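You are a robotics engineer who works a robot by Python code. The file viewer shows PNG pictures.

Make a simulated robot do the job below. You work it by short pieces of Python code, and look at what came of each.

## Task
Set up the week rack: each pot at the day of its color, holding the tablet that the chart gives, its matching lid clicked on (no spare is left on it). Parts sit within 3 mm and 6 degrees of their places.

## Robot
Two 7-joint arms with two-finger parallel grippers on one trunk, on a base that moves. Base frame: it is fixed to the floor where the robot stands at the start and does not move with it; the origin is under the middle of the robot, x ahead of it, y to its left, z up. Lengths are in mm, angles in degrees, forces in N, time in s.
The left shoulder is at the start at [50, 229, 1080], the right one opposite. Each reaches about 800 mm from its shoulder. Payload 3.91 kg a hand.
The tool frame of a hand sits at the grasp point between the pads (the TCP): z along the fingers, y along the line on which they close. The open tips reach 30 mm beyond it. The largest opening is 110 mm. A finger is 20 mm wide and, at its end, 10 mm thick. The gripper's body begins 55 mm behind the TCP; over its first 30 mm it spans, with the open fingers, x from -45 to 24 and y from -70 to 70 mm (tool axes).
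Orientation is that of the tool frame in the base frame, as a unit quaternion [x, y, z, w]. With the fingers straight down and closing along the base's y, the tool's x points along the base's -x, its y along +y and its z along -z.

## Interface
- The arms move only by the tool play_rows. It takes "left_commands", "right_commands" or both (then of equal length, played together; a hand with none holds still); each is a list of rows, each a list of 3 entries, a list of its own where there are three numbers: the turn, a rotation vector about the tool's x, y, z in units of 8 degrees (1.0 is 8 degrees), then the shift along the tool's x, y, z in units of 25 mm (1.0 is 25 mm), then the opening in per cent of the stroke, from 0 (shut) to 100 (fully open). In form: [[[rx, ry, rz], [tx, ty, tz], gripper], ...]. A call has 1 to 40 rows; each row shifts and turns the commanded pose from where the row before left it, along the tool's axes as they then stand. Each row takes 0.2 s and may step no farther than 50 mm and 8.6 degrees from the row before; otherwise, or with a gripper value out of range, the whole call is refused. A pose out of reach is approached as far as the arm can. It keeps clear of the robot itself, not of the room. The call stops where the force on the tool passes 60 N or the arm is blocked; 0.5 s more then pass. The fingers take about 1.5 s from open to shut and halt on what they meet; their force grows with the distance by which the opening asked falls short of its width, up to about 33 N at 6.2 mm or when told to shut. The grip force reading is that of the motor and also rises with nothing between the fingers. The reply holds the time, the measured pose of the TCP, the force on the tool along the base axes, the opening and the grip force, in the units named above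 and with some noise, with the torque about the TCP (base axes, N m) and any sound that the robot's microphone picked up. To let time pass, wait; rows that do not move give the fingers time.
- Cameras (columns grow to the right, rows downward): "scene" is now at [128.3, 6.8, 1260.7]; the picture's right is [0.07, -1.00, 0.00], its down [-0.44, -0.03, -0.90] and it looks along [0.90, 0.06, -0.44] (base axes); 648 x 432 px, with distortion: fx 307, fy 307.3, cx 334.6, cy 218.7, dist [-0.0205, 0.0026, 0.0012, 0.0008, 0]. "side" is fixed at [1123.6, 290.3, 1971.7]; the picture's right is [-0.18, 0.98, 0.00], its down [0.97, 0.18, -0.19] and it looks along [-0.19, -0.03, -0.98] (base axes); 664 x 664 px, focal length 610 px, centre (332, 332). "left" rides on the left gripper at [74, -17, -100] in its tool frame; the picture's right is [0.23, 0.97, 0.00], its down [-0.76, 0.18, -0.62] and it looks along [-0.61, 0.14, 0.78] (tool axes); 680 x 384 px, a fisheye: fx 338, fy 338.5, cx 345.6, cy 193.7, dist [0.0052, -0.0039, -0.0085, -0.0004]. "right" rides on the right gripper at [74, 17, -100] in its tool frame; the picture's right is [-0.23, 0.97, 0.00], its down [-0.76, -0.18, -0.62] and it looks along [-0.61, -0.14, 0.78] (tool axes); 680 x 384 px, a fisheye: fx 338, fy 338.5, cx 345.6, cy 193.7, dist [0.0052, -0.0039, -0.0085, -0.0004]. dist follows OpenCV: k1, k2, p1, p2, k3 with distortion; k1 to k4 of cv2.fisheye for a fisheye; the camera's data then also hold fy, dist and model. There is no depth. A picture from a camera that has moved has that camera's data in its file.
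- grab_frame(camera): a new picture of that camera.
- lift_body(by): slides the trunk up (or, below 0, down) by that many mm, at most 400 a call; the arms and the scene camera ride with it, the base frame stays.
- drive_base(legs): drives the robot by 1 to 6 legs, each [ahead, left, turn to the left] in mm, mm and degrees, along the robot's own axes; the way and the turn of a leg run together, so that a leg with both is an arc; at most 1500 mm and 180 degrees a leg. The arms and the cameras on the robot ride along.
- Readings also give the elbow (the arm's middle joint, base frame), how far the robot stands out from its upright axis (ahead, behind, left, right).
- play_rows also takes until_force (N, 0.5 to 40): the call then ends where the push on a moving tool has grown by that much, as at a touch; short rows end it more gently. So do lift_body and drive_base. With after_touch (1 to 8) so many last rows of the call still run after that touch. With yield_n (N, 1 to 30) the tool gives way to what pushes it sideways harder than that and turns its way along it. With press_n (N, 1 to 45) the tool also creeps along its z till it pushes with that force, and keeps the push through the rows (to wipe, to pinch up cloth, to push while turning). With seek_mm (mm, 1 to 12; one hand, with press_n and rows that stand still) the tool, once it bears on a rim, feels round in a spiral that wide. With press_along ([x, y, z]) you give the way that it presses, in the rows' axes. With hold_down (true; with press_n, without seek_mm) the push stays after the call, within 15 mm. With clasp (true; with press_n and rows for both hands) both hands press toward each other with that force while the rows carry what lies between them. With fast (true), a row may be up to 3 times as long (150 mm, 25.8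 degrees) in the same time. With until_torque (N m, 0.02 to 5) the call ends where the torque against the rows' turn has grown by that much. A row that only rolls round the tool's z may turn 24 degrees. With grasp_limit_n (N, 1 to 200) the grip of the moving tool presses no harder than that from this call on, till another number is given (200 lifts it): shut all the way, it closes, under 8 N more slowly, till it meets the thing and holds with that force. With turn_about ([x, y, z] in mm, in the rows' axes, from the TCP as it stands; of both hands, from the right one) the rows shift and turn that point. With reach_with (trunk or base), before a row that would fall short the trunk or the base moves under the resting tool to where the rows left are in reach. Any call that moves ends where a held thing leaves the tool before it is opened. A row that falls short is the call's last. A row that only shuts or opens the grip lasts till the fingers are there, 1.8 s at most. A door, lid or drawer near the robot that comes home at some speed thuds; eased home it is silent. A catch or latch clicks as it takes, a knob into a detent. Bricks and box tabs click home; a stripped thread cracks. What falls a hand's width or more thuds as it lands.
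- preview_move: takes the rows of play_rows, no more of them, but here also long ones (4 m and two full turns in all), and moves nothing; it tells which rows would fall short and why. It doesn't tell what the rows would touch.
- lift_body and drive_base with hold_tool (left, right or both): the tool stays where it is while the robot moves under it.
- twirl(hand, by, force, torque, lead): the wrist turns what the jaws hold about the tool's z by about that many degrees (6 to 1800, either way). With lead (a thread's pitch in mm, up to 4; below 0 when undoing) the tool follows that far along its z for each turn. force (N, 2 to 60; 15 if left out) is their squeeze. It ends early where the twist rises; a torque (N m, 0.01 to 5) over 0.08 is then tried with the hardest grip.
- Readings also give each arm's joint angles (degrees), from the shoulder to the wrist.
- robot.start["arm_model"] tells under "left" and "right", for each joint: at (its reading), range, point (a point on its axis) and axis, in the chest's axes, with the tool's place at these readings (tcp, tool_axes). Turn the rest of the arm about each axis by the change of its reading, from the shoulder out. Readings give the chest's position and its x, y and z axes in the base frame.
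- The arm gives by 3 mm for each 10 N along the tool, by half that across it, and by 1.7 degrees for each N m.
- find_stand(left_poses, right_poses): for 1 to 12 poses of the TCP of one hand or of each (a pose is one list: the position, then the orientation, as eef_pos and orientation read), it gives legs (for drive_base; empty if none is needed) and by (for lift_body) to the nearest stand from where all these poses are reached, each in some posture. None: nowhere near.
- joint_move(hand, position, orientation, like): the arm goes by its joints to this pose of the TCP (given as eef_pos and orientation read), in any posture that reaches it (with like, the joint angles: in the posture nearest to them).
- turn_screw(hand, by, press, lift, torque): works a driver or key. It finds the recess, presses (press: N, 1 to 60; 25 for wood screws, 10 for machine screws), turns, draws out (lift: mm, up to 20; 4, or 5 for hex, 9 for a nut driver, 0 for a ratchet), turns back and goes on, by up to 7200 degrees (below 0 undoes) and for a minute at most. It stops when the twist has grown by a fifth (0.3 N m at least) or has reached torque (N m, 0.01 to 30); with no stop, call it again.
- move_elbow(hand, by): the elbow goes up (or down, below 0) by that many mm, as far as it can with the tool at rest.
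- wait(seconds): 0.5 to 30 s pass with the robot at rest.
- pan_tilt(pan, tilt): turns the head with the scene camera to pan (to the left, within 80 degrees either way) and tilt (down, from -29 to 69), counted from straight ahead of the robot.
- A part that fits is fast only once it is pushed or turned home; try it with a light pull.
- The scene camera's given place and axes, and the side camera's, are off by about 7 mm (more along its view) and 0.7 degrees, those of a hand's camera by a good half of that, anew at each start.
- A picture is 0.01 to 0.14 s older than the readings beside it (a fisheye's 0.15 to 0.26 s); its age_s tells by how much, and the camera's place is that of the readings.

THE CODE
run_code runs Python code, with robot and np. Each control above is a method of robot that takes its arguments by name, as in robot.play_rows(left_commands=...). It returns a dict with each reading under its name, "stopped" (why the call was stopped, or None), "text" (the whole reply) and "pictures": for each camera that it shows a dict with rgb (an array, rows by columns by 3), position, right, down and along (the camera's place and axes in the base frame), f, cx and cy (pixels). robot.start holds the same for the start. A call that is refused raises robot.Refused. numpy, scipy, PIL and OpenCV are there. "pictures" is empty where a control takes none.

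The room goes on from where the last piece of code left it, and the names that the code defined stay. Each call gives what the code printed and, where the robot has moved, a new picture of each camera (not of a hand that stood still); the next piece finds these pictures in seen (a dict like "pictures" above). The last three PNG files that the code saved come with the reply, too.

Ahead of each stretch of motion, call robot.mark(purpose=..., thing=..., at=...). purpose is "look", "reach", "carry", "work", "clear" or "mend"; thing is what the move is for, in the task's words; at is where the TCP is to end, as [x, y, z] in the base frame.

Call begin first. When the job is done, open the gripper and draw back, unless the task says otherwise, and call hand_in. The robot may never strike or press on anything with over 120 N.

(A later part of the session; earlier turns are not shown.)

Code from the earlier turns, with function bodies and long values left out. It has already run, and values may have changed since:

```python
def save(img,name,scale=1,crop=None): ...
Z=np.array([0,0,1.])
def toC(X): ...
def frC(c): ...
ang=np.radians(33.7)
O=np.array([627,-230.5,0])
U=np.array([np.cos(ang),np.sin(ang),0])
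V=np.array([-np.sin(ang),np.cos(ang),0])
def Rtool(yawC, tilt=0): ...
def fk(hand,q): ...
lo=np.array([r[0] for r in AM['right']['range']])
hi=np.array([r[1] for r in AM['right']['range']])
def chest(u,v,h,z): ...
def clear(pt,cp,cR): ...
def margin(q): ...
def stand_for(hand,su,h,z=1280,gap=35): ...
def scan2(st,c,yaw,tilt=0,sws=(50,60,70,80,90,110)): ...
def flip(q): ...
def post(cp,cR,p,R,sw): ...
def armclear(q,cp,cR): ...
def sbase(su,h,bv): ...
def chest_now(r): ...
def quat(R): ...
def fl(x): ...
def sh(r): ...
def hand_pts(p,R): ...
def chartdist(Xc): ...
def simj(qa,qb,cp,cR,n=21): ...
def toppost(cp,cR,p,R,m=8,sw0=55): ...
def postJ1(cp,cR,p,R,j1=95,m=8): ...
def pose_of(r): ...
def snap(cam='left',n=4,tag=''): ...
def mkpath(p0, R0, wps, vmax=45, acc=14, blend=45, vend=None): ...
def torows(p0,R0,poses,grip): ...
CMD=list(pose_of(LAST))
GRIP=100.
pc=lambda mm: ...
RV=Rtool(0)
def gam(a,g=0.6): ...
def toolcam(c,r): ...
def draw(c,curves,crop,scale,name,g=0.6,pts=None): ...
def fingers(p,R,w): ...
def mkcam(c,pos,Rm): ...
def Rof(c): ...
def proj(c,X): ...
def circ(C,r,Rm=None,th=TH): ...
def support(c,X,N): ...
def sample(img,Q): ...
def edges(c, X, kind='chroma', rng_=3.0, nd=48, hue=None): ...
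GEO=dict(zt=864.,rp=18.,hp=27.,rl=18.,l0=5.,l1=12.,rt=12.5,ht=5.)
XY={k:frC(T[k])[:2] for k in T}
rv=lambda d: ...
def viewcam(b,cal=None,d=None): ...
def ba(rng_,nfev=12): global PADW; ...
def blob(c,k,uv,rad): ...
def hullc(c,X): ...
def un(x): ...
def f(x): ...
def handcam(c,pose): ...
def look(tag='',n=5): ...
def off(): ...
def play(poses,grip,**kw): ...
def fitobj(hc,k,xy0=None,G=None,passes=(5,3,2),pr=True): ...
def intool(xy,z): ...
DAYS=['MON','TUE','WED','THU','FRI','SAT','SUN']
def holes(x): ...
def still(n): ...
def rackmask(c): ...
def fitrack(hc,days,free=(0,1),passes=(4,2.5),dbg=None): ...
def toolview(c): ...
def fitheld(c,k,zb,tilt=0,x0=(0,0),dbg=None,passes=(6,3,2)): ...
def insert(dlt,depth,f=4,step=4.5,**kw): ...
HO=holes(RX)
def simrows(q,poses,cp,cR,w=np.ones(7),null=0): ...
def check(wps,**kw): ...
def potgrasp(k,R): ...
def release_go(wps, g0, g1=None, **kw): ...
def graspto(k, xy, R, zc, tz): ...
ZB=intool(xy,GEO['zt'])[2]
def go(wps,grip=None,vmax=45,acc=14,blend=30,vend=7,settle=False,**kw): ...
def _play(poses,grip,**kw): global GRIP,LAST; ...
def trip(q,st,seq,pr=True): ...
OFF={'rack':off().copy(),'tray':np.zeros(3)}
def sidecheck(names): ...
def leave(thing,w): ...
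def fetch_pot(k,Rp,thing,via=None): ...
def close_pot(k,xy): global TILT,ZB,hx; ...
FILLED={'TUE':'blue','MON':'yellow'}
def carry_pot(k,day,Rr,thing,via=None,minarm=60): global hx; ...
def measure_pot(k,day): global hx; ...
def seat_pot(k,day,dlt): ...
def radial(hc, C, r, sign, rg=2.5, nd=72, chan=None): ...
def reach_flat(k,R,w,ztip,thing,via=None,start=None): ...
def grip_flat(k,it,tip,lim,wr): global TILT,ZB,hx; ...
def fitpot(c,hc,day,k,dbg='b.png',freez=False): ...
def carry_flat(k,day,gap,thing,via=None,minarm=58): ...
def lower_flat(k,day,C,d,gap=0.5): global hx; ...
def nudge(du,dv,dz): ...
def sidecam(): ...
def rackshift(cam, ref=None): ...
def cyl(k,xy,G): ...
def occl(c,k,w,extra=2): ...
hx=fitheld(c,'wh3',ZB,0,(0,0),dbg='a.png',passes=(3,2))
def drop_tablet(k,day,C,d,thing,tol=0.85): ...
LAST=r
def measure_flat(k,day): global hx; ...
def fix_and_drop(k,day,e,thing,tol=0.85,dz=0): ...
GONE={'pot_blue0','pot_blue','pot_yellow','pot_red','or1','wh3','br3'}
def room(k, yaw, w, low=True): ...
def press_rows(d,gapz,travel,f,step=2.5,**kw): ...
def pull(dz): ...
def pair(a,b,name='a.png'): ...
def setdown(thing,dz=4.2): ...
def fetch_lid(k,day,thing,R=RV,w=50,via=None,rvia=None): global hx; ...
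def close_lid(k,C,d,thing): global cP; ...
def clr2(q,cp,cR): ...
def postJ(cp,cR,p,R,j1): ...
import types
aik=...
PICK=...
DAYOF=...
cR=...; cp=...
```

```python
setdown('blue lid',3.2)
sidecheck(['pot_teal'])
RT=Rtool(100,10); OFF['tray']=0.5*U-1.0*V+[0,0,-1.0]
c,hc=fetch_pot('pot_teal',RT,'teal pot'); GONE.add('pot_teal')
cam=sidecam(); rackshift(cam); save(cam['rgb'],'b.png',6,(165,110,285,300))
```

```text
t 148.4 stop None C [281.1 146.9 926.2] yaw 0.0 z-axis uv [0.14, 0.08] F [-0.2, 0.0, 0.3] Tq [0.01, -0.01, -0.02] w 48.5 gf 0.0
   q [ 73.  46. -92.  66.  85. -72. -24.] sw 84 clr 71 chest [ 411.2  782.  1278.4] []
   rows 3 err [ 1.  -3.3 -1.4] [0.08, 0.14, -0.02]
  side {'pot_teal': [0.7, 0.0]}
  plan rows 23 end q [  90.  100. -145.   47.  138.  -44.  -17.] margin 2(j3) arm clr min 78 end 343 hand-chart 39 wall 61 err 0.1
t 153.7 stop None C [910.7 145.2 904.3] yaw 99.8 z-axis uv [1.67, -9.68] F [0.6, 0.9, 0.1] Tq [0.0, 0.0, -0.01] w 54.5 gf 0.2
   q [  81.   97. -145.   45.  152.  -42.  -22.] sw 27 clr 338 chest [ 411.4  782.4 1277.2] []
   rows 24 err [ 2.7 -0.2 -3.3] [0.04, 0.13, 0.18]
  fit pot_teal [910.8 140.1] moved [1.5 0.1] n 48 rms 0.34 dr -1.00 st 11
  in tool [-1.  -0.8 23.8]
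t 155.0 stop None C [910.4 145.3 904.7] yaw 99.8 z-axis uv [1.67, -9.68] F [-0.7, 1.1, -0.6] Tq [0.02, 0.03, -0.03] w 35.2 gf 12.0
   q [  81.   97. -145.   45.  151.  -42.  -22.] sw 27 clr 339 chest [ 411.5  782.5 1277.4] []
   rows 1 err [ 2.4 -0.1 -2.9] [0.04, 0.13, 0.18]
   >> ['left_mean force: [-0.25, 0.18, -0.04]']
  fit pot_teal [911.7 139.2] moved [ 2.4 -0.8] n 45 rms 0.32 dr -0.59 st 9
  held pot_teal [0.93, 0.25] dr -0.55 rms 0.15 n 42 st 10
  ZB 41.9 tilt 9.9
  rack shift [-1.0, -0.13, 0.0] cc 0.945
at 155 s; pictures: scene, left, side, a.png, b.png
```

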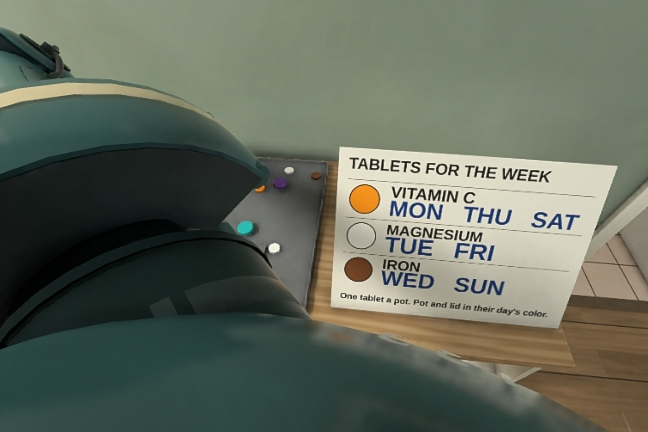

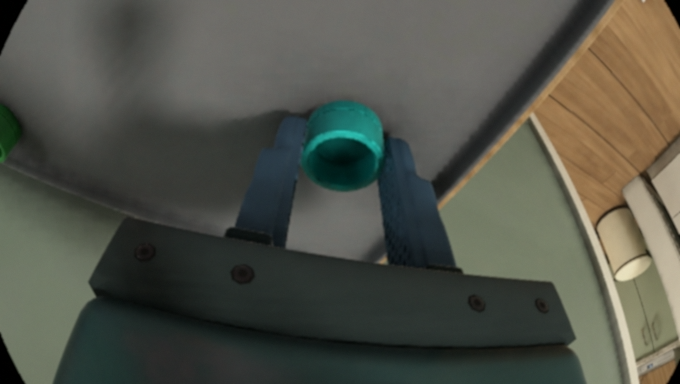

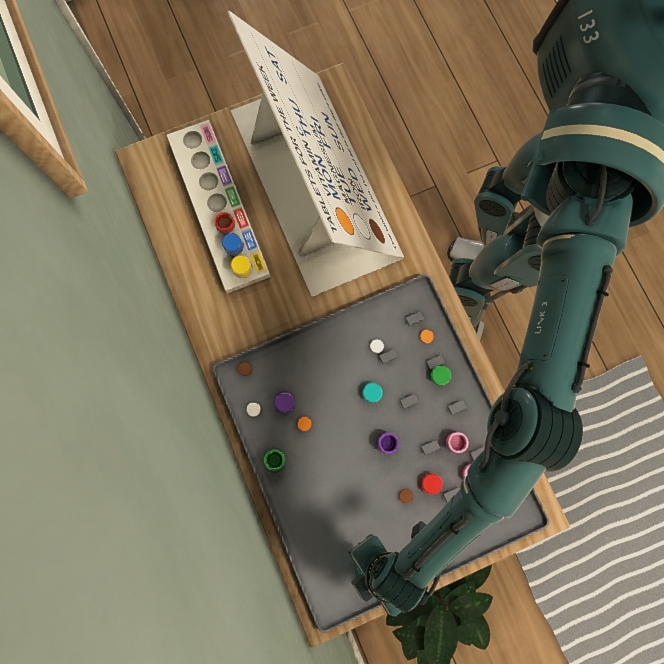

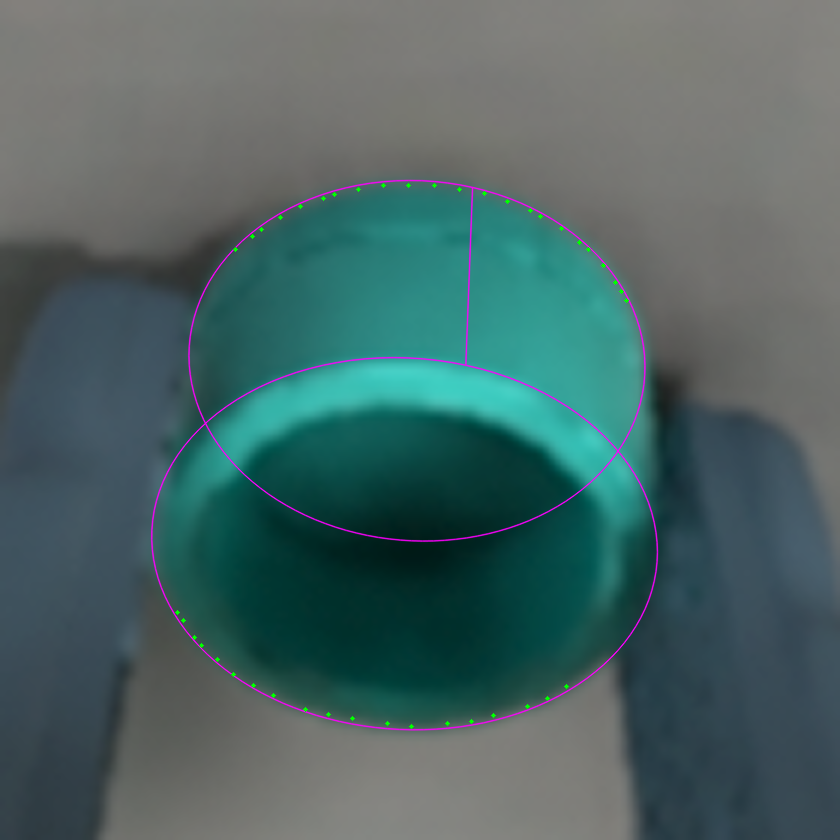

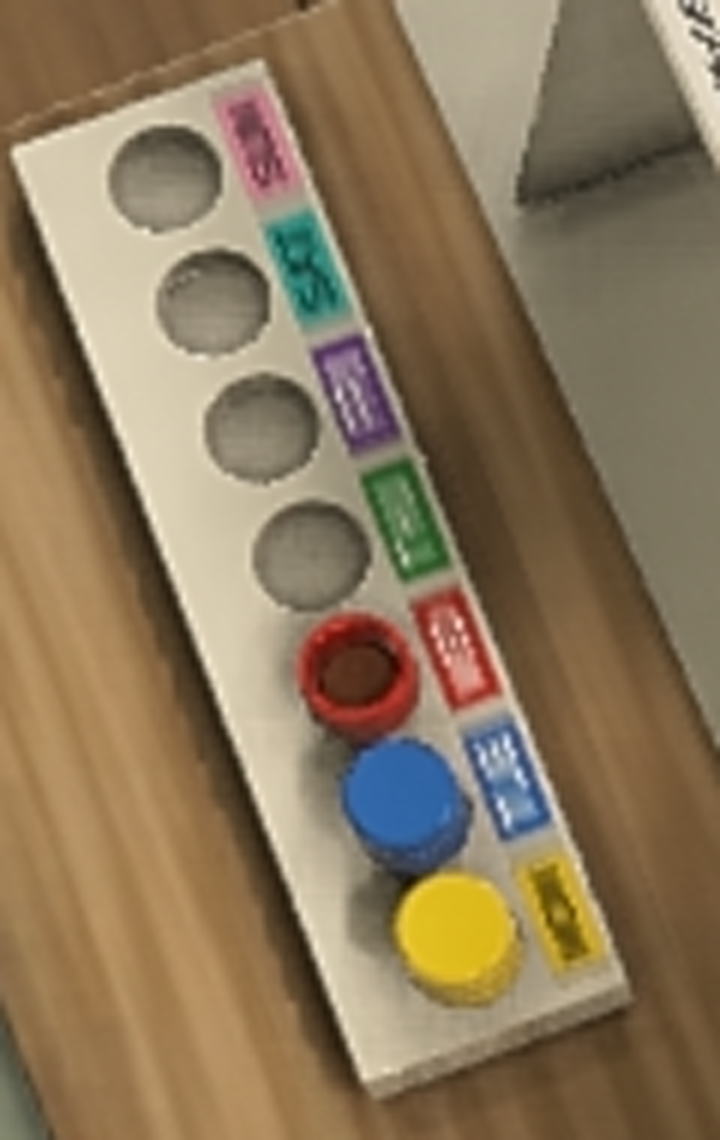

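```python
import inspect
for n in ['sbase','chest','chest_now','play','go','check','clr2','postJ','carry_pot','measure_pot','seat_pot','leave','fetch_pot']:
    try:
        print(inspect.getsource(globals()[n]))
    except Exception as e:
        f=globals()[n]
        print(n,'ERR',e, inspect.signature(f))
print(toC(CMD[0]),GRIP,OFF)
print(LAST.keys())
print(LAST['text'])
```

```text
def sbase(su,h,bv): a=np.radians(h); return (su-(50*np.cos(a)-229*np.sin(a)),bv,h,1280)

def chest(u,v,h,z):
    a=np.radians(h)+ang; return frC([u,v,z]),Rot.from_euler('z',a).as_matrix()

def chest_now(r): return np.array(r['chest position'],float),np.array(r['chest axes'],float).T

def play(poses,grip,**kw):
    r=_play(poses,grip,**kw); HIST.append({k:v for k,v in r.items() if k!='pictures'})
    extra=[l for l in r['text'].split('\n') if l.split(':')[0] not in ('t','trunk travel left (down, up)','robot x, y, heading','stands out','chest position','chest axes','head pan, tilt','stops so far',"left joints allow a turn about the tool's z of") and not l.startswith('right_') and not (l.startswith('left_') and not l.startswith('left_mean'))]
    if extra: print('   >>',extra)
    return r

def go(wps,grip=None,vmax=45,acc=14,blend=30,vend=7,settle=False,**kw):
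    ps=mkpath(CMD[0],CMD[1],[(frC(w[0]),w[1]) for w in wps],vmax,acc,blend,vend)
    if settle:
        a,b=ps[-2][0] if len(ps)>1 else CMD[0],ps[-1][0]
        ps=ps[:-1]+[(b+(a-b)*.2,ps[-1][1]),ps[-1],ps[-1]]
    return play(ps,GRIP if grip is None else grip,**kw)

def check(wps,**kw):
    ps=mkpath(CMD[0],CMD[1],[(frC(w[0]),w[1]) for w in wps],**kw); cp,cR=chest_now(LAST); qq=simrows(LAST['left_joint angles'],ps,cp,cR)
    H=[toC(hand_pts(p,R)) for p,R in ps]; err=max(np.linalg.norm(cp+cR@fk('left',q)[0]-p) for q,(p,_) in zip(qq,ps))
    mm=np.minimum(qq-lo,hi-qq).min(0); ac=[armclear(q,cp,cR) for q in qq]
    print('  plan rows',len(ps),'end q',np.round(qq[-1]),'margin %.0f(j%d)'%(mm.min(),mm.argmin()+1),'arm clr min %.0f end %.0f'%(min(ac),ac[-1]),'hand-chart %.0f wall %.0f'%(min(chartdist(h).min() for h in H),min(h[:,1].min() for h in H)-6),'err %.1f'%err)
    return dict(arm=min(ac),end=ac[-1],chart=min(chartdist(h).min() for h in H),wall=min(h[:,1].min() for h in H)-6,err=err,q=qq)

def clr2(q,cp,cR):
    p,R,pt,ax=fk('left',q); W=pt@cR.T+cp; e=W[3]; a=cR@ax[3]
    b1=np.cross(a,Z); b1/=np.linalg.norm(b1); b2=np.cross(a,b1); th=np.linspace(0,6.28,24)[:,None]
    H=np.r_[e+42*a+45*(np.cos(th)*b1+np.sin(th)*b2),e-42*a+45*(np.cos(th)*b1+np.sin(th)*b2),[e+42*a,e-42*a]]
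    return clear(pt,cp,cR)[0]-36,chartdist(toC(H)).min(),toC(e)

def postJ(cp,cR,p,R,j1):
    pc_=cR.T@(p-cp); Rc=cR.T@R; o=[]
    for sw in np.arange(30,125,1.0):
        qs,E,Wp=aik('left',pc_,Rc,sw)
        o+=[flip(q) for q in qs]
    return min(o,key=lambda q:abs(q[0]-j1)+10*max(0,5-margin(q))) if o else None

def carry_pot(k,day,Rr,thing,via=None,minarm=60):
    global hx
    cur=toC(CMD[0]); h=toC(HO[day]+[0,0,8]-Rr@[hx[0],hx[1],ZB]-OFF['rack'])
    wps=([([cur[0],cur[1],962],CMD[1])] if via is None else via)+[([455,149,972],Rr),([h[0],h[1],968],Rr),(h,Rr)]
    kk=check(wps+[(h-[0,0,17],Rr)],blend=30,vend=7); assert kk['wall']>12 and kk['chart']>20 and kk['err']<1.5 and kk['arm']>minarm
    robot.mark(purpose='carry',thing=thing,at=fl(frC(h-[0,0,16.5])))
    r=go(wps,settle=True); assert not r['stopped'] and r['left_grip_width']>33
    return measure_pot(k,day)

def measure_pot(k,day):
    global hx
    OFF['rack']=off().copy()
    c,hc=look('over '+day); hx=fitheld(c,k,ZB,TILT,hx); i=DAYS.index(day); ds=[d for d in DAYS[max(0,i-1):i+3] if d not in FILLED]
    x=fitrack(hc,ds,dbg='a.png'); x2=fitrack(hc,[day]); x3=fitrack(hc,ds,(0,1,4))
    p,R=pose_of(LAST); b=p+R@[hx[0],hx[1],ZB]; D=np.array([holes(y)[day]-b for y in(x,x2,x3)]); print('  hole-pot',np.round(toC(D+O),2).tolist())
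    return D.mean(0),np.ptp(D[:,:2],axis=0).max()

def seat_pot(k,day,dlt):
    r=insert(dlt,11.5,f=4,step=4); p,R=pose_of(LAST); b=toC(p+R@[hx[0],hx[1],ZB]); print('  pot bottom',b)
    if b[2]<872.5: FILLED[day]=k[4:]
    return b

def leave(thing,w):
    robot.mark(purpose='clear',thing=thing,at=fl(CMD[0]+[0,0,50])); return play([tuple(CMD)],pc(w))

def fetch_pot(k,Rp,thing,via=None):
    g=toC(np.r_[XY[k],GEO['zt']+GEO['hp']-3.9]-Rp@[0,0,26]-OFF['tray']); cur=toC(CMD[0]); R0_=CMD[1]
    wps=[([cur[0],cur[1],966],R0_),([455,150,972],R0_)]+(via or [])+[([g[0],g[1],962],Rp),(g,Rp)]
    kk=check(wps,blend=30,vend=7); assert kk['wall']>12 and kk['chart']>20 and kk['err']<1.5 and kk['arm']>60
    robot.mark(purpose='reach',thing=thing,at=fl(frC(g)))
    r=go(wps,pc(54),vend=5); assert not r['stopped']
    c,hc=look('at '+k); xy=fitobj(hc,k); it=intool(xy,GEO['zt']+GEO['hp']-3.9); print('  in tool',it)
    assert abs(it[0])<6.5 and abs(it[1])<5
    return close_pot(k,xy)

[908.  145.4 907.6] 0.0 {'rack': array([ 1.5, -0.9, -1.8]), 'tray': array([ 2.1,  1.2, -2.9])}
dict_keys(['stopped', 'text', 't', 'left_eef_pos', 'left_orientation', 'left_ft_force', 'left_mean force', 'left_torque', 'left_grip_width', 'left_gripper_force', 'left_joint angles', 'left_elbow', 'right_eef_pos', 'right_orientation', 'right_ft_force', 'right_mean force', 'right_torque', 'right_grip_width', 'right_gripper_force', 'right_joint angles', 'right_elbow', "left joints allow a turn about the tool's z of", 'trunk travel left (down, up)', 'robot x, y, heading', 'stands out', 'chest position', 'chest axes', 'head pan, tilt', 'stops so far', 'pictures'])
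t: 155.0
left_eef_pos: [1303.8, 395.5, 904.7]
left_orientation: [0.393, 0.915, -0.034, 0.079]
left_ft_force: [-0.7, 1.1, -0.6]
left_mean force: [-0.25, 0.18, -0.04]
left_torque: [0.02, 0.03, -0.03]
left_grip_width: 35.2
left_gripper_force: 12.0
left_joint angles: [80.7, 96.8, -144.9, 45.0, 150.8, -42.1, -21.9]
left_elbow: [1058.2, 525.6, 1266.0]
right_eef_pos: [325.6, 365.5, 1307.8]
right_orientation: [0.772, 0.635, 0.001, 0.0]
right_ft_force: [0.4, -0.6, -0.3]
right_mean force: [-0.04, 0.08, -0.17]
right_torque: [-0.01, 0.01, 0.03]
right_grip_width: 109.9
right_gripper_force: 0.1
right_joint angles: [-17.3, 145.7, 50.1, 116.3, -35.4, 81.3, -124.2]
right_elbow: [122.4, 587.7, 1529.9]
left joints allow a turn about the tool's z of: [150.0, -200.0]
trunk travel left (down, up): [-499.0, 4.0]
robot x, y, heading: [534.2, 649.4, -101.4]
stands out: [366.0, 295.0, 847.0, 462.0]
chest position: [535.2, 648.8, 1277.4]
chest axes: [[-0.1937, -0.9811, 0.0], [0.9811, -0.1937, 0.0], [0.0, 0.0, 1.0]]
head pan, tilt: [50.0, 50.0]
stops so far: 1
at 155 s; pictures: none, as the robot has not moved
```

```python
print(ang,O,U,V)
print({d:np.round(toC(HO[d]),1).tolist() for d in DAYS}); print(XY); print(GEO)
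```

```text
0.5881759579220891 [ 627.  -230.5    0. ] [0.8 0.6 0. ] [-0.6  0.8  0. ]
{'MON': [327.6, 145.7, 878.0], 'TUE': [280.6, 147.5, 878.0], 'WED': [233.6, 149.2, 878.0], 'THU': [186.6, 151.0, 878.0], 'FRI': [139.5, 152.8, 878.0], 'SAT': [92.5, 154.5, 878.0], 'SUN': [45.5, 156.3, 878.0]}
{'pot_blue': array([1011.3,  239.2]), 'pot_purple': array([1091.3,  393.1]), 'pot_pink': array([1068.8,  513.9]), 'pot_green': array([1154.9,  199.1]), 'pot_red': array([1192.3,  334.6]), 'pot_yellow': array([1253.3,  258. ]), 'pot_teal': array([1305.8,  390.4]), 'lid_purple': array([1051.9,  198. ]), 'lid_yellow': array([1036.1,  292.2]), 'lid_teal': array([1006.5,  351.1]), 'lid_green': array([953.9, 469.5]), 'lid_red': array([1148.1,  480.3]), 'lid_pink': array([1118.8,  549.6]), 'lid_blue': array([1277.3,  461.3]), 'or1': array([967.2, 189. ]), 'or2': array([1083.1,  239.4]), 'or3': array([885.2, 434.7]), 'wh1': array([918.9, 345.7]), 'wh2': array([1073.6,  143. ]), 'wh3': array([1236.3,  530.8]), 'br1': array([1003.3,  113.6]), 'br2': array([1176.6,  438.8]), 'br3': array([1171.8,  566.7]), 'pot_blue0': array([924. , 278.8])}
{'zt': np.float64(863.2479561447782), 'rp': np.float64(18.092356878258453), 'hp': np.float64(21.676691092316677), 'rl': 17.9, 'l0': np.float64(4.363127972662525), 'l1': np.float64(12.057914071312334), 'rt': np.float64(12.338906574024383), 'ht': 4.6}
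at 155 s; pictures: none, as the robot has not moved
```

```python
print(sbase(372,-139,781))
r=LAST; print(toC([*r['robot x, y, heading'][:2],0]), r['robot x, y, heading'][2]-np.degrees(ang))
```

```text
(np.float64(259.49796137231243), 781, -139, 1280)
[411.  783.5   0. ] -135.10000000000002
at 155 s; pictures: none, as the robot has not moved
```

```python
tgt=toC(HO['SAT'])+[0,0,35]
robot.mark(purpose='carry',thing='teal pot',at=fl(frC(tgt)))
cur=toC(CMD[0])
wps=[([cur[0],cur[1],950],CMD[1]),([cur[0]-40,cur[1]+22,968],CMD[1])]
kk=check(wps,blend=25,vend=12)
r=go(wps,blend=25,vend=12); assert not r['stopped'] and r['left_grip_width']>33
bx,by,bh=r['robot x, y, heading']; d=frC([259.5,781,0])[:2]-[bx,by]; a=np.radians(bh)
legs=[[float(d@[np.cos(a),np.sin(a)]),float(d@[-np.sin(a),np.cos(a)]),0.],[0.,0.,float(-139+np.degrees(ang)-bh)]]
print(legs)
r=robot.drive_base(legs=legs); LAST=r; print(r['stopped']); sh(r)
CMD[:]=list(pose_of(r))
print(toC([*r['robot x, y, heading'][:2],0]), r['robot x, y, heading'][2]-np.degrees(ang), toC(r['chest position']))
```

```text
plan rows 5 end q [  62.  113. -107.   72.  118.  -44.    3.] margin 13(j3) arm clr min 345 end 358 hand-chart 366 wall 93 err 0.1
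t 156.6 stop None C [871.  166.2 966.6] yaw 99.8 z-axis uv [1.63, -9.84] F [-0.6, -0.2, -0.5] Tq [-0.01, 0.01, -0.01] w 35.2 gf 12.0
   q [  62.  113. -107.   71.  119.  -44.    2.] sw 47 clr 358 chest [ 411.5  782.5 1277.4] []
   rows 5 err [ 3.  -1.2 -1.4] [0.1, -0.02, 0.18]
[[109.09812077290512, -105.15188186725058, 0.0], [0.0, 0.0, -3.8999999999999915]]
None
t 158.9 stop None C [677.3 132.2 966.3] yaw 96.1 z-axis uv [1.05, -9.9] F [0.4, -0.3, 0.5] Tq [-0.04, 0.0, 0.01] w 35.2 gf 11.4
   q [  62.  112. -108.   71.  119.  -44.    2.] sw 47 clr 247 chest [ 258.3  778.6 1278.4] []
[259.8 782.9   0. ] -138.60000000000002 [ 258.3  778.6 1278.4]
at 159 s; pictures: scene, right, left, side
```

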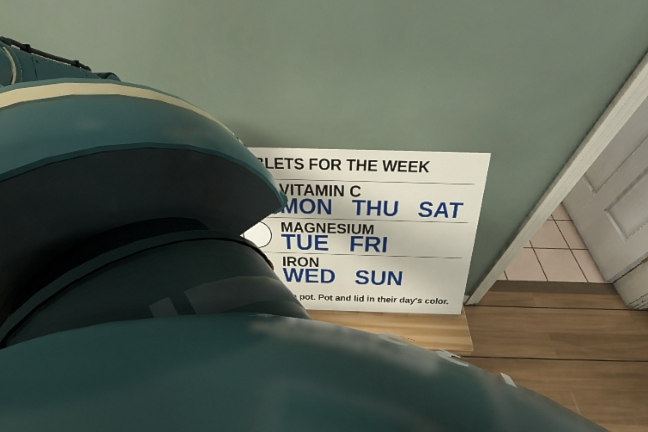

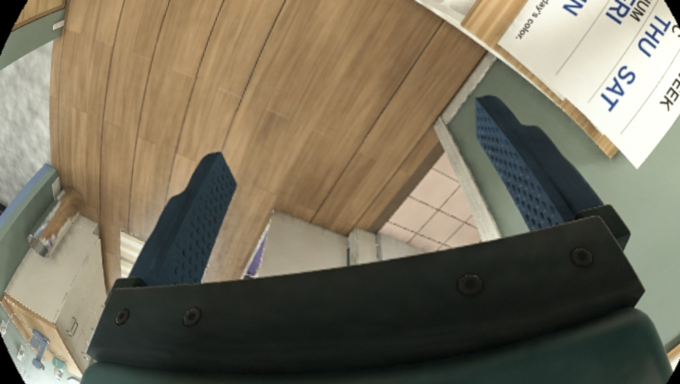

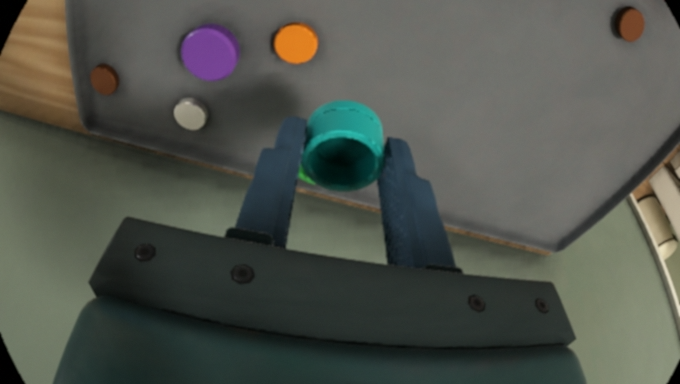

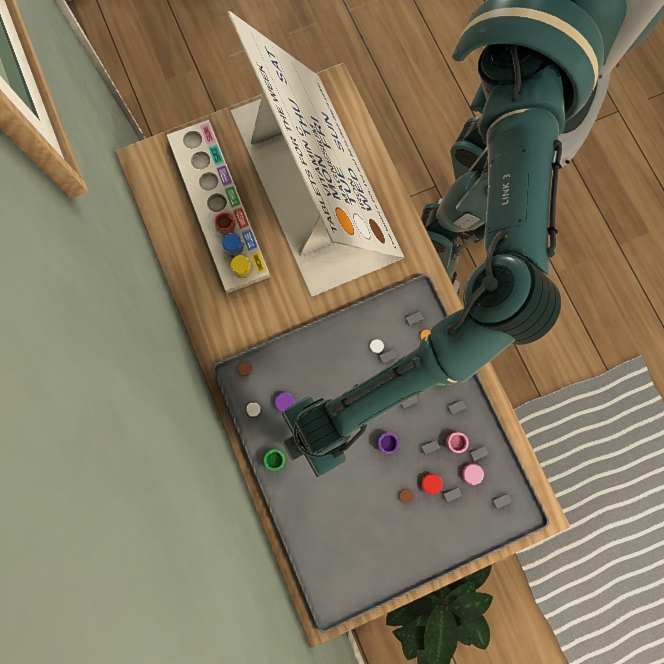

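```python
OFF['rack']=np.zeros(3); OFF['tray']=np.zeros(3)
def predict(wps,**kw):
    kk=check(wps,**kw); cp,cR=chest_now(LAST); G=[clr2(q,cp,cR) for q in kk['q']]
    print('   forearm gap min %.0f end %.0f | elbow gap min %.0f end %.0f | elbow end'%(min(g[0] for g in G),G[-1][0],min(g[1] for g in G),G[-1][1]),np.round(G[-1][2]))
    kk['fg']=min(g[0] for g in G); kk['eg']=min(g[1] for g in G); return kk
Rr=Rtool(0,10)
h=toC(HO['SAT']+[0,0,8]-Rr@[hx[0],hx[1],ZB]-OFF['rack']); print(h)
wps=[([455,149,972],Rr),([h[0],h[1],968],Rr),(h,Rr),(h-[0,0,17],Rr)]
kk=predict(wps,blend=30,vend=7)
print(np.round(kk['q'][::3]))
cp,cR=chest_now(LAST)
for j1 in (60,70,80,90,100):
    q=postJ(cp,cR,frC(h-[0,0,17]),Rr,j1); print(j1,np.round(q),clr2(q,cp,cR))
```

```text
[ 98.9 154.8 927.4]
  plan rows 26 end q [ 69.  53. -91.  73.  87. -60. -22.] margin 34(j2) arm clr min 65 end 65 hand-chart 28 wall 58 err 0.1
   forearm gap min 29 end 29 | elbow gap min 27 end 27 | elbow end [ 387.  272. 1206.]
[[  62.  112. -108.   71.  119.  -44.   -0.]
 [  63.  113. -105.   78.  115.  -45.  -13.]
 [  65.  113. -103.   84.  111.  -47.  -28.]
 [  66.  111. -100.   88.  109.  -51.  -43.]
 [  68.  106.  -98.   91.  106.  -55.  -57.]
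 [  68.   96.  -93.   95.   98.  -58.  -46.]
 [  71.   78.  -90.   92.   90.  -63.  -28.]
 [  74.   60.  -89.   81.   88.  -66.  -21.]
 [  70.   54.  -91.   73.   87.  -61.  -22.]]
60 [ 60.  53. -76.  73.  80. -66. -23.] (np.float64(10.715730486510012), np.float64(6.58811824648788), array([ 392.6,  279.4, 1180.6]))
70 [ 70.  53. -92.  73.  88. -60. -22.] (np.float64(30.097418884502858), np.float64(28.483470521807483), array([ 386.2,  271.5, 1207.4]))
80 [  80.   52. -109.   73.   96.  -53.  -23.] (np.float64(44.88476041773775), np.float64(53.23981373299342), array([ 374.5,  265.8, 1236. ]))
90 [  90.   48. -128.   73.  108.  -45.  -25.] (np.float64(55.046198228416955), np.float64(81.73276367524988), array([ 354.7,  263.6, 1267.4]))
100 [  97.   44. -141.   73.  120.  -39.  -29.] (np.float64(59.49042401540167), np.float64(103.8741745850412), array([ 333.7,  265.5, 1290.8]))
at 159 s; pictures: none, as the robot has not moved
```

```python
def actual():
    cp,cR=chest_now(LAST); g=clr2(np.array(LAST['left_joint angles']),cp,cR); print('   actual forearm gap %.0f elbow gap %.0f'%g[:2],np.round(g[2]),np.round(toC(LAST['left_elbow'])))
dlt,spread=carry_pot('pot_teal','SAT',Rr,'teal pot',via=[],minarm=58)
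actual(); print(spread)
```

```text
plan rows 26 end q [ 69.  53. -91.  73.  87. -60. -22.] margin 34(j2) arm clr min 65 end 65 hand-chart 28 wall 58 err 0.1
t 164.5 stop None C [ 99.2 154.1 924.7] yaw 0.0 z-axis uv [-10.04, -0.06] F [0.2, -0.8, 0.3] Tq [0.0, 0.05, -0.01] w 35.2 gf 12.2
   q [ 70.  54. -90.  74.  87. -62. -21.] sw 84 clr 72 chest [ 260.1  777.9 1274.9] []
   rows 27 err [ 0.3 -0.7 -2.7] [-0.06, -0.09, -0.03]
  held pot_teal [0.86, 0.16] dr -0.31 rms 0.29 n 42 st 11
  rack [328.9, 145.62, -2.15, 47.05, 878.0, 18.8] rms 0.43 [('FRI', 47), ('SAT', 25), ('SUN', 22)]
  rack [328.87, 145.64, -2.15, 47.05, 878.0, 18.8] rms 0.33 [('SAT', 25)]
  rack [328.37, 145.4, -2.15, 47.05, 877.05, 18.8] rms 0.31 [('FRI', 49), ('SAT', 26), ('SUN', 22)]
  hole-pot [[1.16, 0.58, -5.29], [1.14, 0.59, -5.29], [0.64, 0.35, -6.23]]
   actual forearm gap 36 elbow gap 32 [ 393.  270. 1209.] [ 393.  270. 1207.]
0.47843595608367195
at 165 s; pictures: scene, left, side, a.png
```

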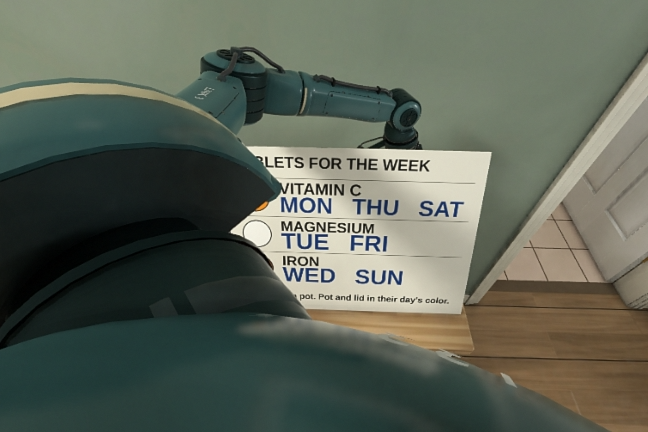

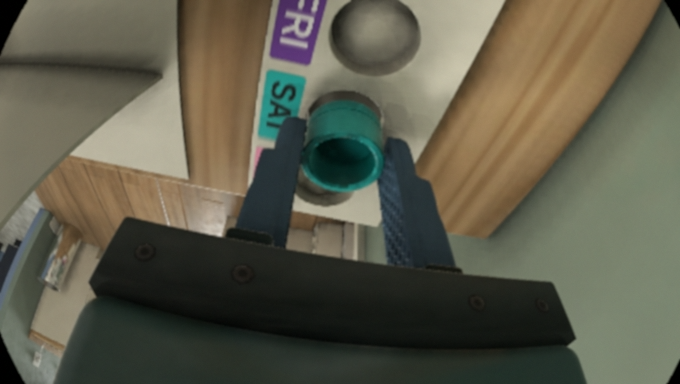

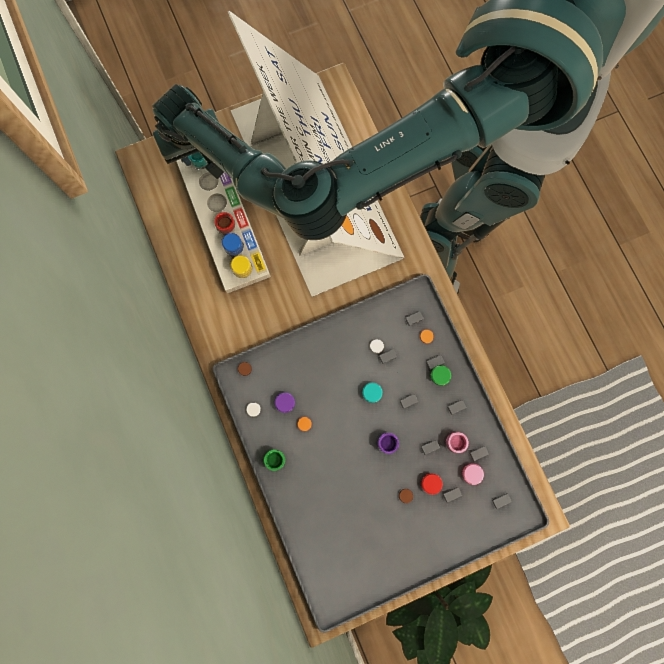

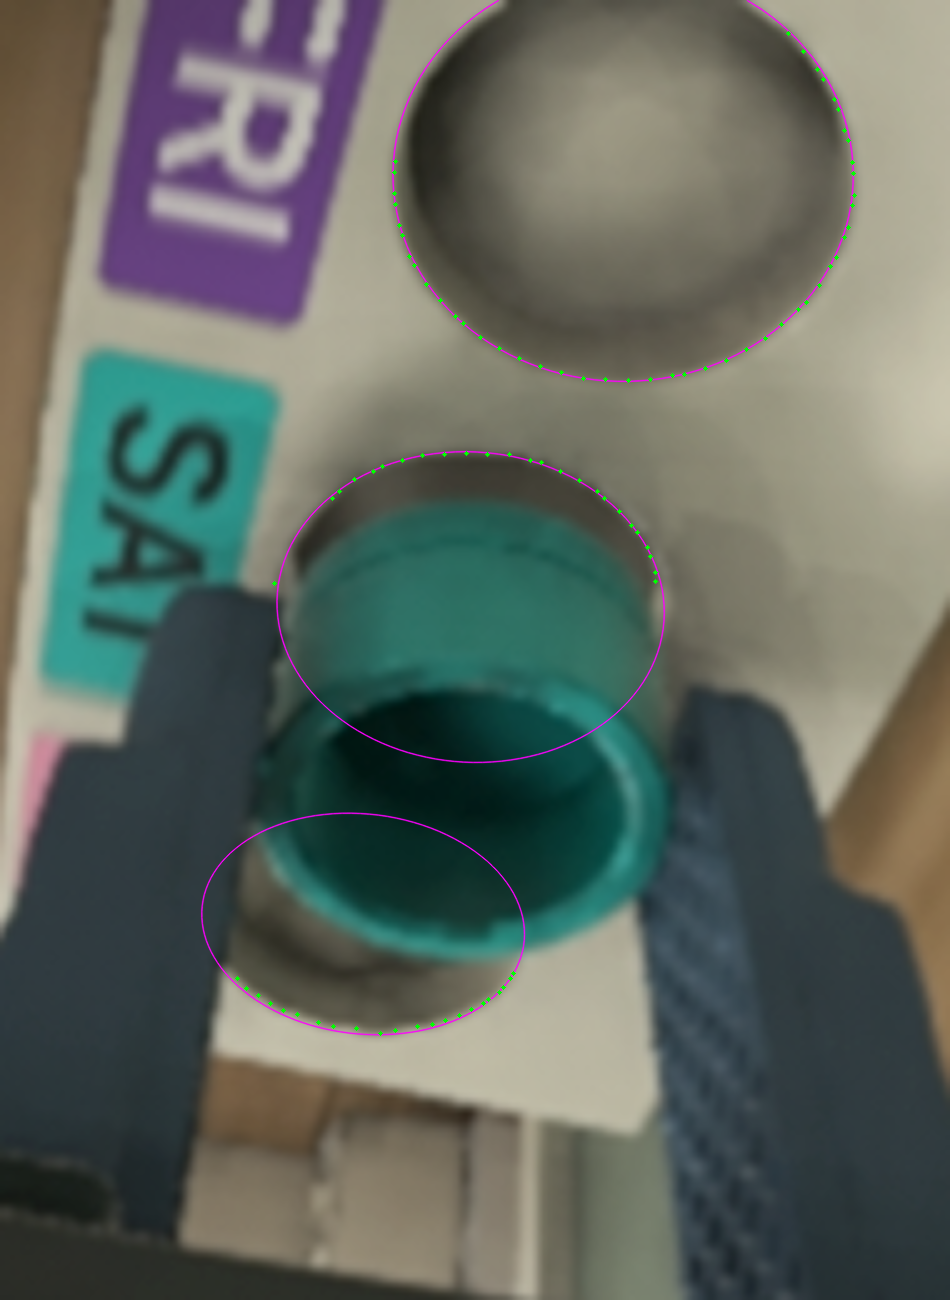

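```python
b=seat_pot('pot_teal','SAT',dlt); actual()
c,hc=look('teal seated'); draw(hc,[],(270,50,430,215),6,'a.png',g=.8)
```

```text
t 166.2 stop stopped in row 5 (left hand): the force on the tool changed by as much as was asked; the commanded pose now lies on the row's line, as far along as the tool got C [ 98.7 154.7 913.1] yaw 0.0 z-axis uv [-10.04, -0.06] F [-0.1, 0.0, -0.5] Tq [-0.03, 0.01, 0.01] w 35.2 gf 11.8
   q [ 69.  54. -90.  73.  86. -61. -22.] sw 84 clr 64 chest [ 260.1  777.9 1274.8] []
   rows 5 err [-1.1 -0.6  0. ] [-0.06, -0.09, -0.03]
   >> ["stopped in row 5 (left hand): the force on the tool changed by as much as was asked; the commanded pose now lies on the row's line, as far along as the tool got"]
  pot bottom [ 92.2 154.5 871.7]
   actual forearm gap 28 elbow gap 25 [ 390.  271. 1203.] [ 388.  272. 1204.]
at 166 s; pictures: scene, left, side, a.png
```

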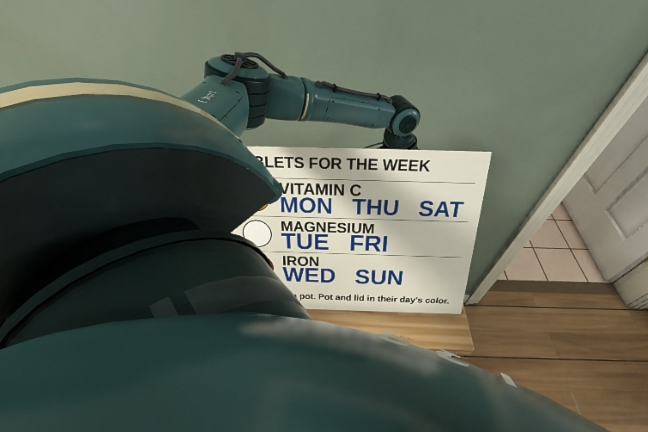

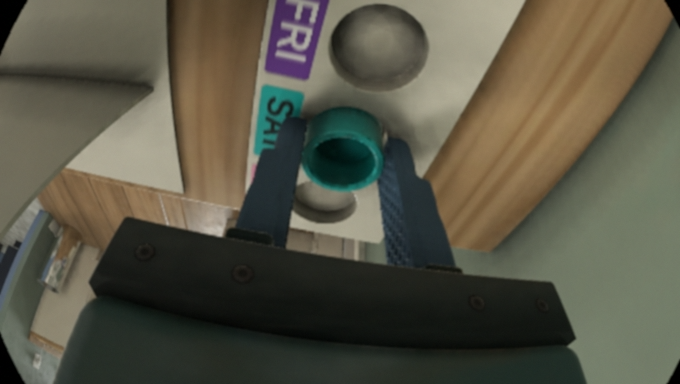

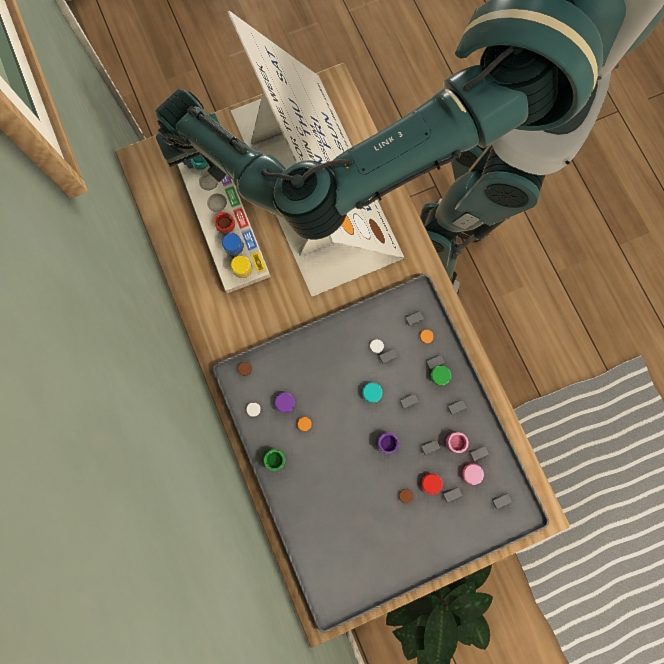

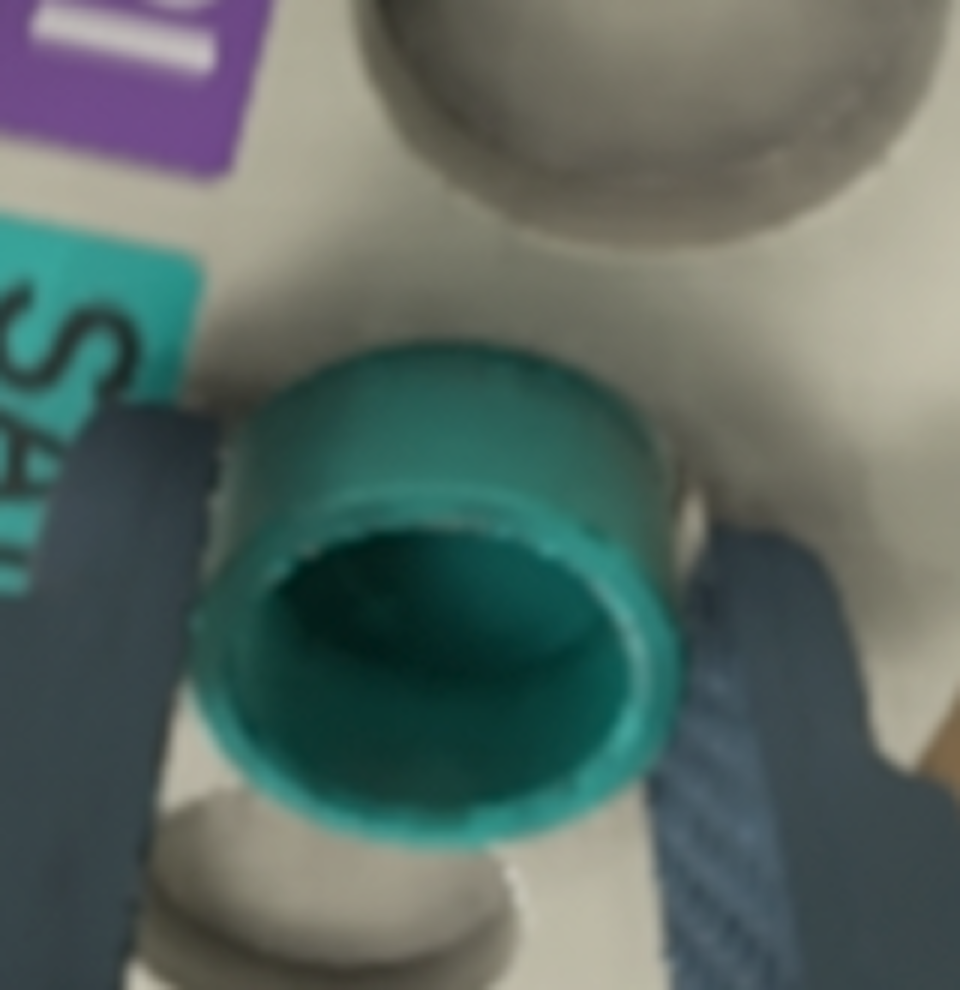

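```python
r=leave('teal pot',47); GONE.add('pot_teal'); print(FILLED)
c,hc=look('teal left'); draw(hc,[],(270,50,430,215),6,'a.png',g=.8)
cp,cR=chest_now(LAST)
def simtrip(q0,p0,R0_,wps,pr=True,tag=''):
    ps=mkpath(p0,R0_,[(frC(w[0]),w[1]) for w in wps],blend=30,vend=7); qq=simrows(q0,ps,cp,cR)
    G=[clr2(q,cp,cR) for q in qq]; H=[toC(hand_pts(p,R)) for p,R in ps]
    err=max(np.linalg.norm(cp+cR@fk('left',q)[0]-p) for q,(p,_) in zip(qq,ps)); mm=np.minimum(qq-lo,hi-qq).min(0)
    if pr: print(tag,'rows',len(ps),'q',np.round(qq[-1]),'marg %.0f(j%d) fore %.0f elb %.0f hand %.0f wall %.0f err %.1f'%(mm.min(),mm.argmin()+1,min(g[0] for g in G),min(g[1] for g in G),min(chartdist(h).min() for h in H),min(h[:,1].min() for h in H)-6,err))
    return qq[-1],ps[-1][0],ps[-1][1]
jobs=[('pot_green','THU',Rtool(90,16),Rtool(0,16)),('pot_purple','FRI',Rtool(0,10),Rtool(0,10)),('pot_pink','SUN',Rtool(0,10),Rtool(0,10)),('or2','THU',RV,RV),('wh1','FRI',Rtool(10,0),RV),('or3','SAT',RV,RV),('br2','SUN',RV,RV),('lid_red','WED',Rtool(60,0),RV),('lid_green','THU',RV,RV),('lid_purple','FRI',RV,RV),('lid_teal','SAT',RV,RV),('lid_pink','SUN',Rtool(-35,0),RV)]
for k,day,Rp,Rr in jobs:
    g=toC([*XY[k],0]); g[2]=905 if k[:3]=='pot' else 897
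    if k[:3]=='pot': g=toC(np.r_[XY[k],GEO['zt']+GEO['hp']-3.9]-Rp@[0,0,26])
    cur=toC(CMD[0]); via=[([min(g[0],540),190,968],RV)] if g[1]>250 else []
    s=simtrip(LAST['left_joint angles'],CMD[0],CMD[1],[([cur[0],cur[1],966],CMD[1]),([455,150,970],RV)]+via+[([g[0],g[1],955],Rp),(g,Rp)],tag=k+' out')
    h=toC(HO[day]); h[2]=912 if k[:3]=='pot' else 921
    s=simtrip(*s,[([g[0],g[1],958],Rp)]+via+[([455,150,970],Rr),([h[0],h[1],966],Rr),(h,Rr)],tag='     back')
```

```text
t 166.8 stop None C [ 98.8 154.7 913.1] yaw 0.0 z-axis uv [-10.01, 0.04] F [-0.6, 0.5, 0.6] Tq [-0.01, 0.02, 0.02] w 47.1 gf 0.0
   q [ 69.  54. -90.  73.  86. -61. -22.] sw 84 clr 65 chest [ 260.1  777.9 1274.9] []
   rows 1 err [-1.  -0.6  0. ] [0.04, -0.06, -0.04]
   >> ['left_mean force: [0.03, -0.12, 0.28]']
{'TUE': 'blue', 'MON': 'yellow', 'WED': 'red', 'SAT': 'teal'}
pot_green out rows 26 q [  79.   96. -137.   48.  146.  -36.  -23.] marg 10(j3) fore 35 elb 31 hand 30 wall 28 err 0.1
     back rows 24 q [  73.   70. -102.   85.   95.  -48.  -30.] marg 17(j3) fore 38 elb 55 hand 31 wall 31 err 0.1
pot_purple out rows 21 q [  92.  127. -129.   65.  118.  -59. -114.] marg 18(j2) fore 35 elb 31 hand 30 wall 73 err 0.1
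     back rows 20 q [ 69.  60. -93.  78.  88. -59. -23.] marg 18(j2) fore 33 elb 33 hand 30 wall 72 err 0.1
pot_pink out rows 23 q [  90.  144. -127.   71.  114.  -60. -124.] marg 2(j2) fore 35 elb 31 hand 30 wall 73 err 0.1
     back rows 24 q [ 71.  44. -91.  63.  88. -62. -22.] marg 2(j2) fore 24 elb 20 hand 27 wall 73 err 0.0
or2 out rows 18 q [  73.  101. -124.   62.  123.  -49.  -94.] marg 23(j3) fore 35 elb 32 hand 30 wall 60 err 0.1
     back rows 16 q [ 69.  63. -90.  81.  83. -70. -22.] marg 27(j3) fore 38 elb 38 hand 34 wall 60 err 0.1
wh1 out rows 19 q [  66.  123. -122.  113.   80.  -37.  -40.] marg 18(j2) fore 35 elb 31 hand 30 wall 73 err 0.1
     back rows 18 q [ 70.  55. -89.  75.  83. -72. -20.] marg 18(j2) fore 34 elb 30 hand 33 wall 72 err 0.1
or3 out rows 21 q [  70.  138. -133.  123.   66.  -35.  -49.] marg 5(j2) fore 35 elb 31 hand 30 wall 73 err 0.1
     back rows 21 q [ 70.  47. -88.  67.  82. -73. -20.] marg 5(j2) fore 28 elb 22 hand 31 wall 72 err 0.1
br2 out rows 23 q [ 105.  121. -140.   40.  115.  -61. -126.] marg 7(j3) fore 35 elb 31 hand 30 wall 73 err 0.1
     back rows 24 q [ 71.  38. -87.  57.  82. -75. -22.] marg 11(j3) fore 20 elb 16 hand 29 wall 73 err 0.1
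lid_red out rows 24 q [  93.  128. -136.   54.  118.  -55.  -63.] marg 11(j3) fore 35 elb 32 hand 30 wall 73 err 0.0
     back rows 21 q [ 66.  70. -89.  85.  83. -68. -25.] marg 14(j3) fore 38 elb 48 hand 32 wall 71 err 0.1
lid_green out rows 22 q [  72.  142. -133.  110.   86.  -35.  -77.] marg 1(j2) fore 35 elb 31 hand 30 wall 73 err 0.1
     back rows 20 q [ 68.  63. -90.  81.  83. -70. -22.] marg 1(j2) fore 37 elb 37 hand 33 wall 72 err 0.1
lid_purple out rows 17 q [  68.   97. -116.   65.  118.  -49.  -85.] marg 31(j3) fore 35 elb 32 hand 30 wall 43 err 0.0
     back rows 16 q [ 70.  55. -90.  75.  83. -71. -20.] marg 34(j3) fore 35 elb 32 hand 33 wall 43 err 0.0
lid_teal out rows 19 q [  73.  123. -124.   95.   99.  -41.  -77.] marg 19(j2) fore 35 elb 31 hand 30 wall 73 err 0.1
     back rows 19 q [ 71.  47. -89.  67.  83. -73. -20.] marg 19(j2) fore 29 elb 23 hand 31 wall 72 err 0.1
lid_pink out rows 24 q [  93.  142. -129.   63.  106.  -56. -159.] marg 3(j2) fore 35 elb 31 hand 30 wall 73 err 0.0
     back rows 25 q [ 71.  38. -88.  57.  83. -74. -22.] marg 3(j2) fore 21 elb 17 hand 29 wall 72 err 0.1
at 167 s; pictures: scene, left, side, a.png
```

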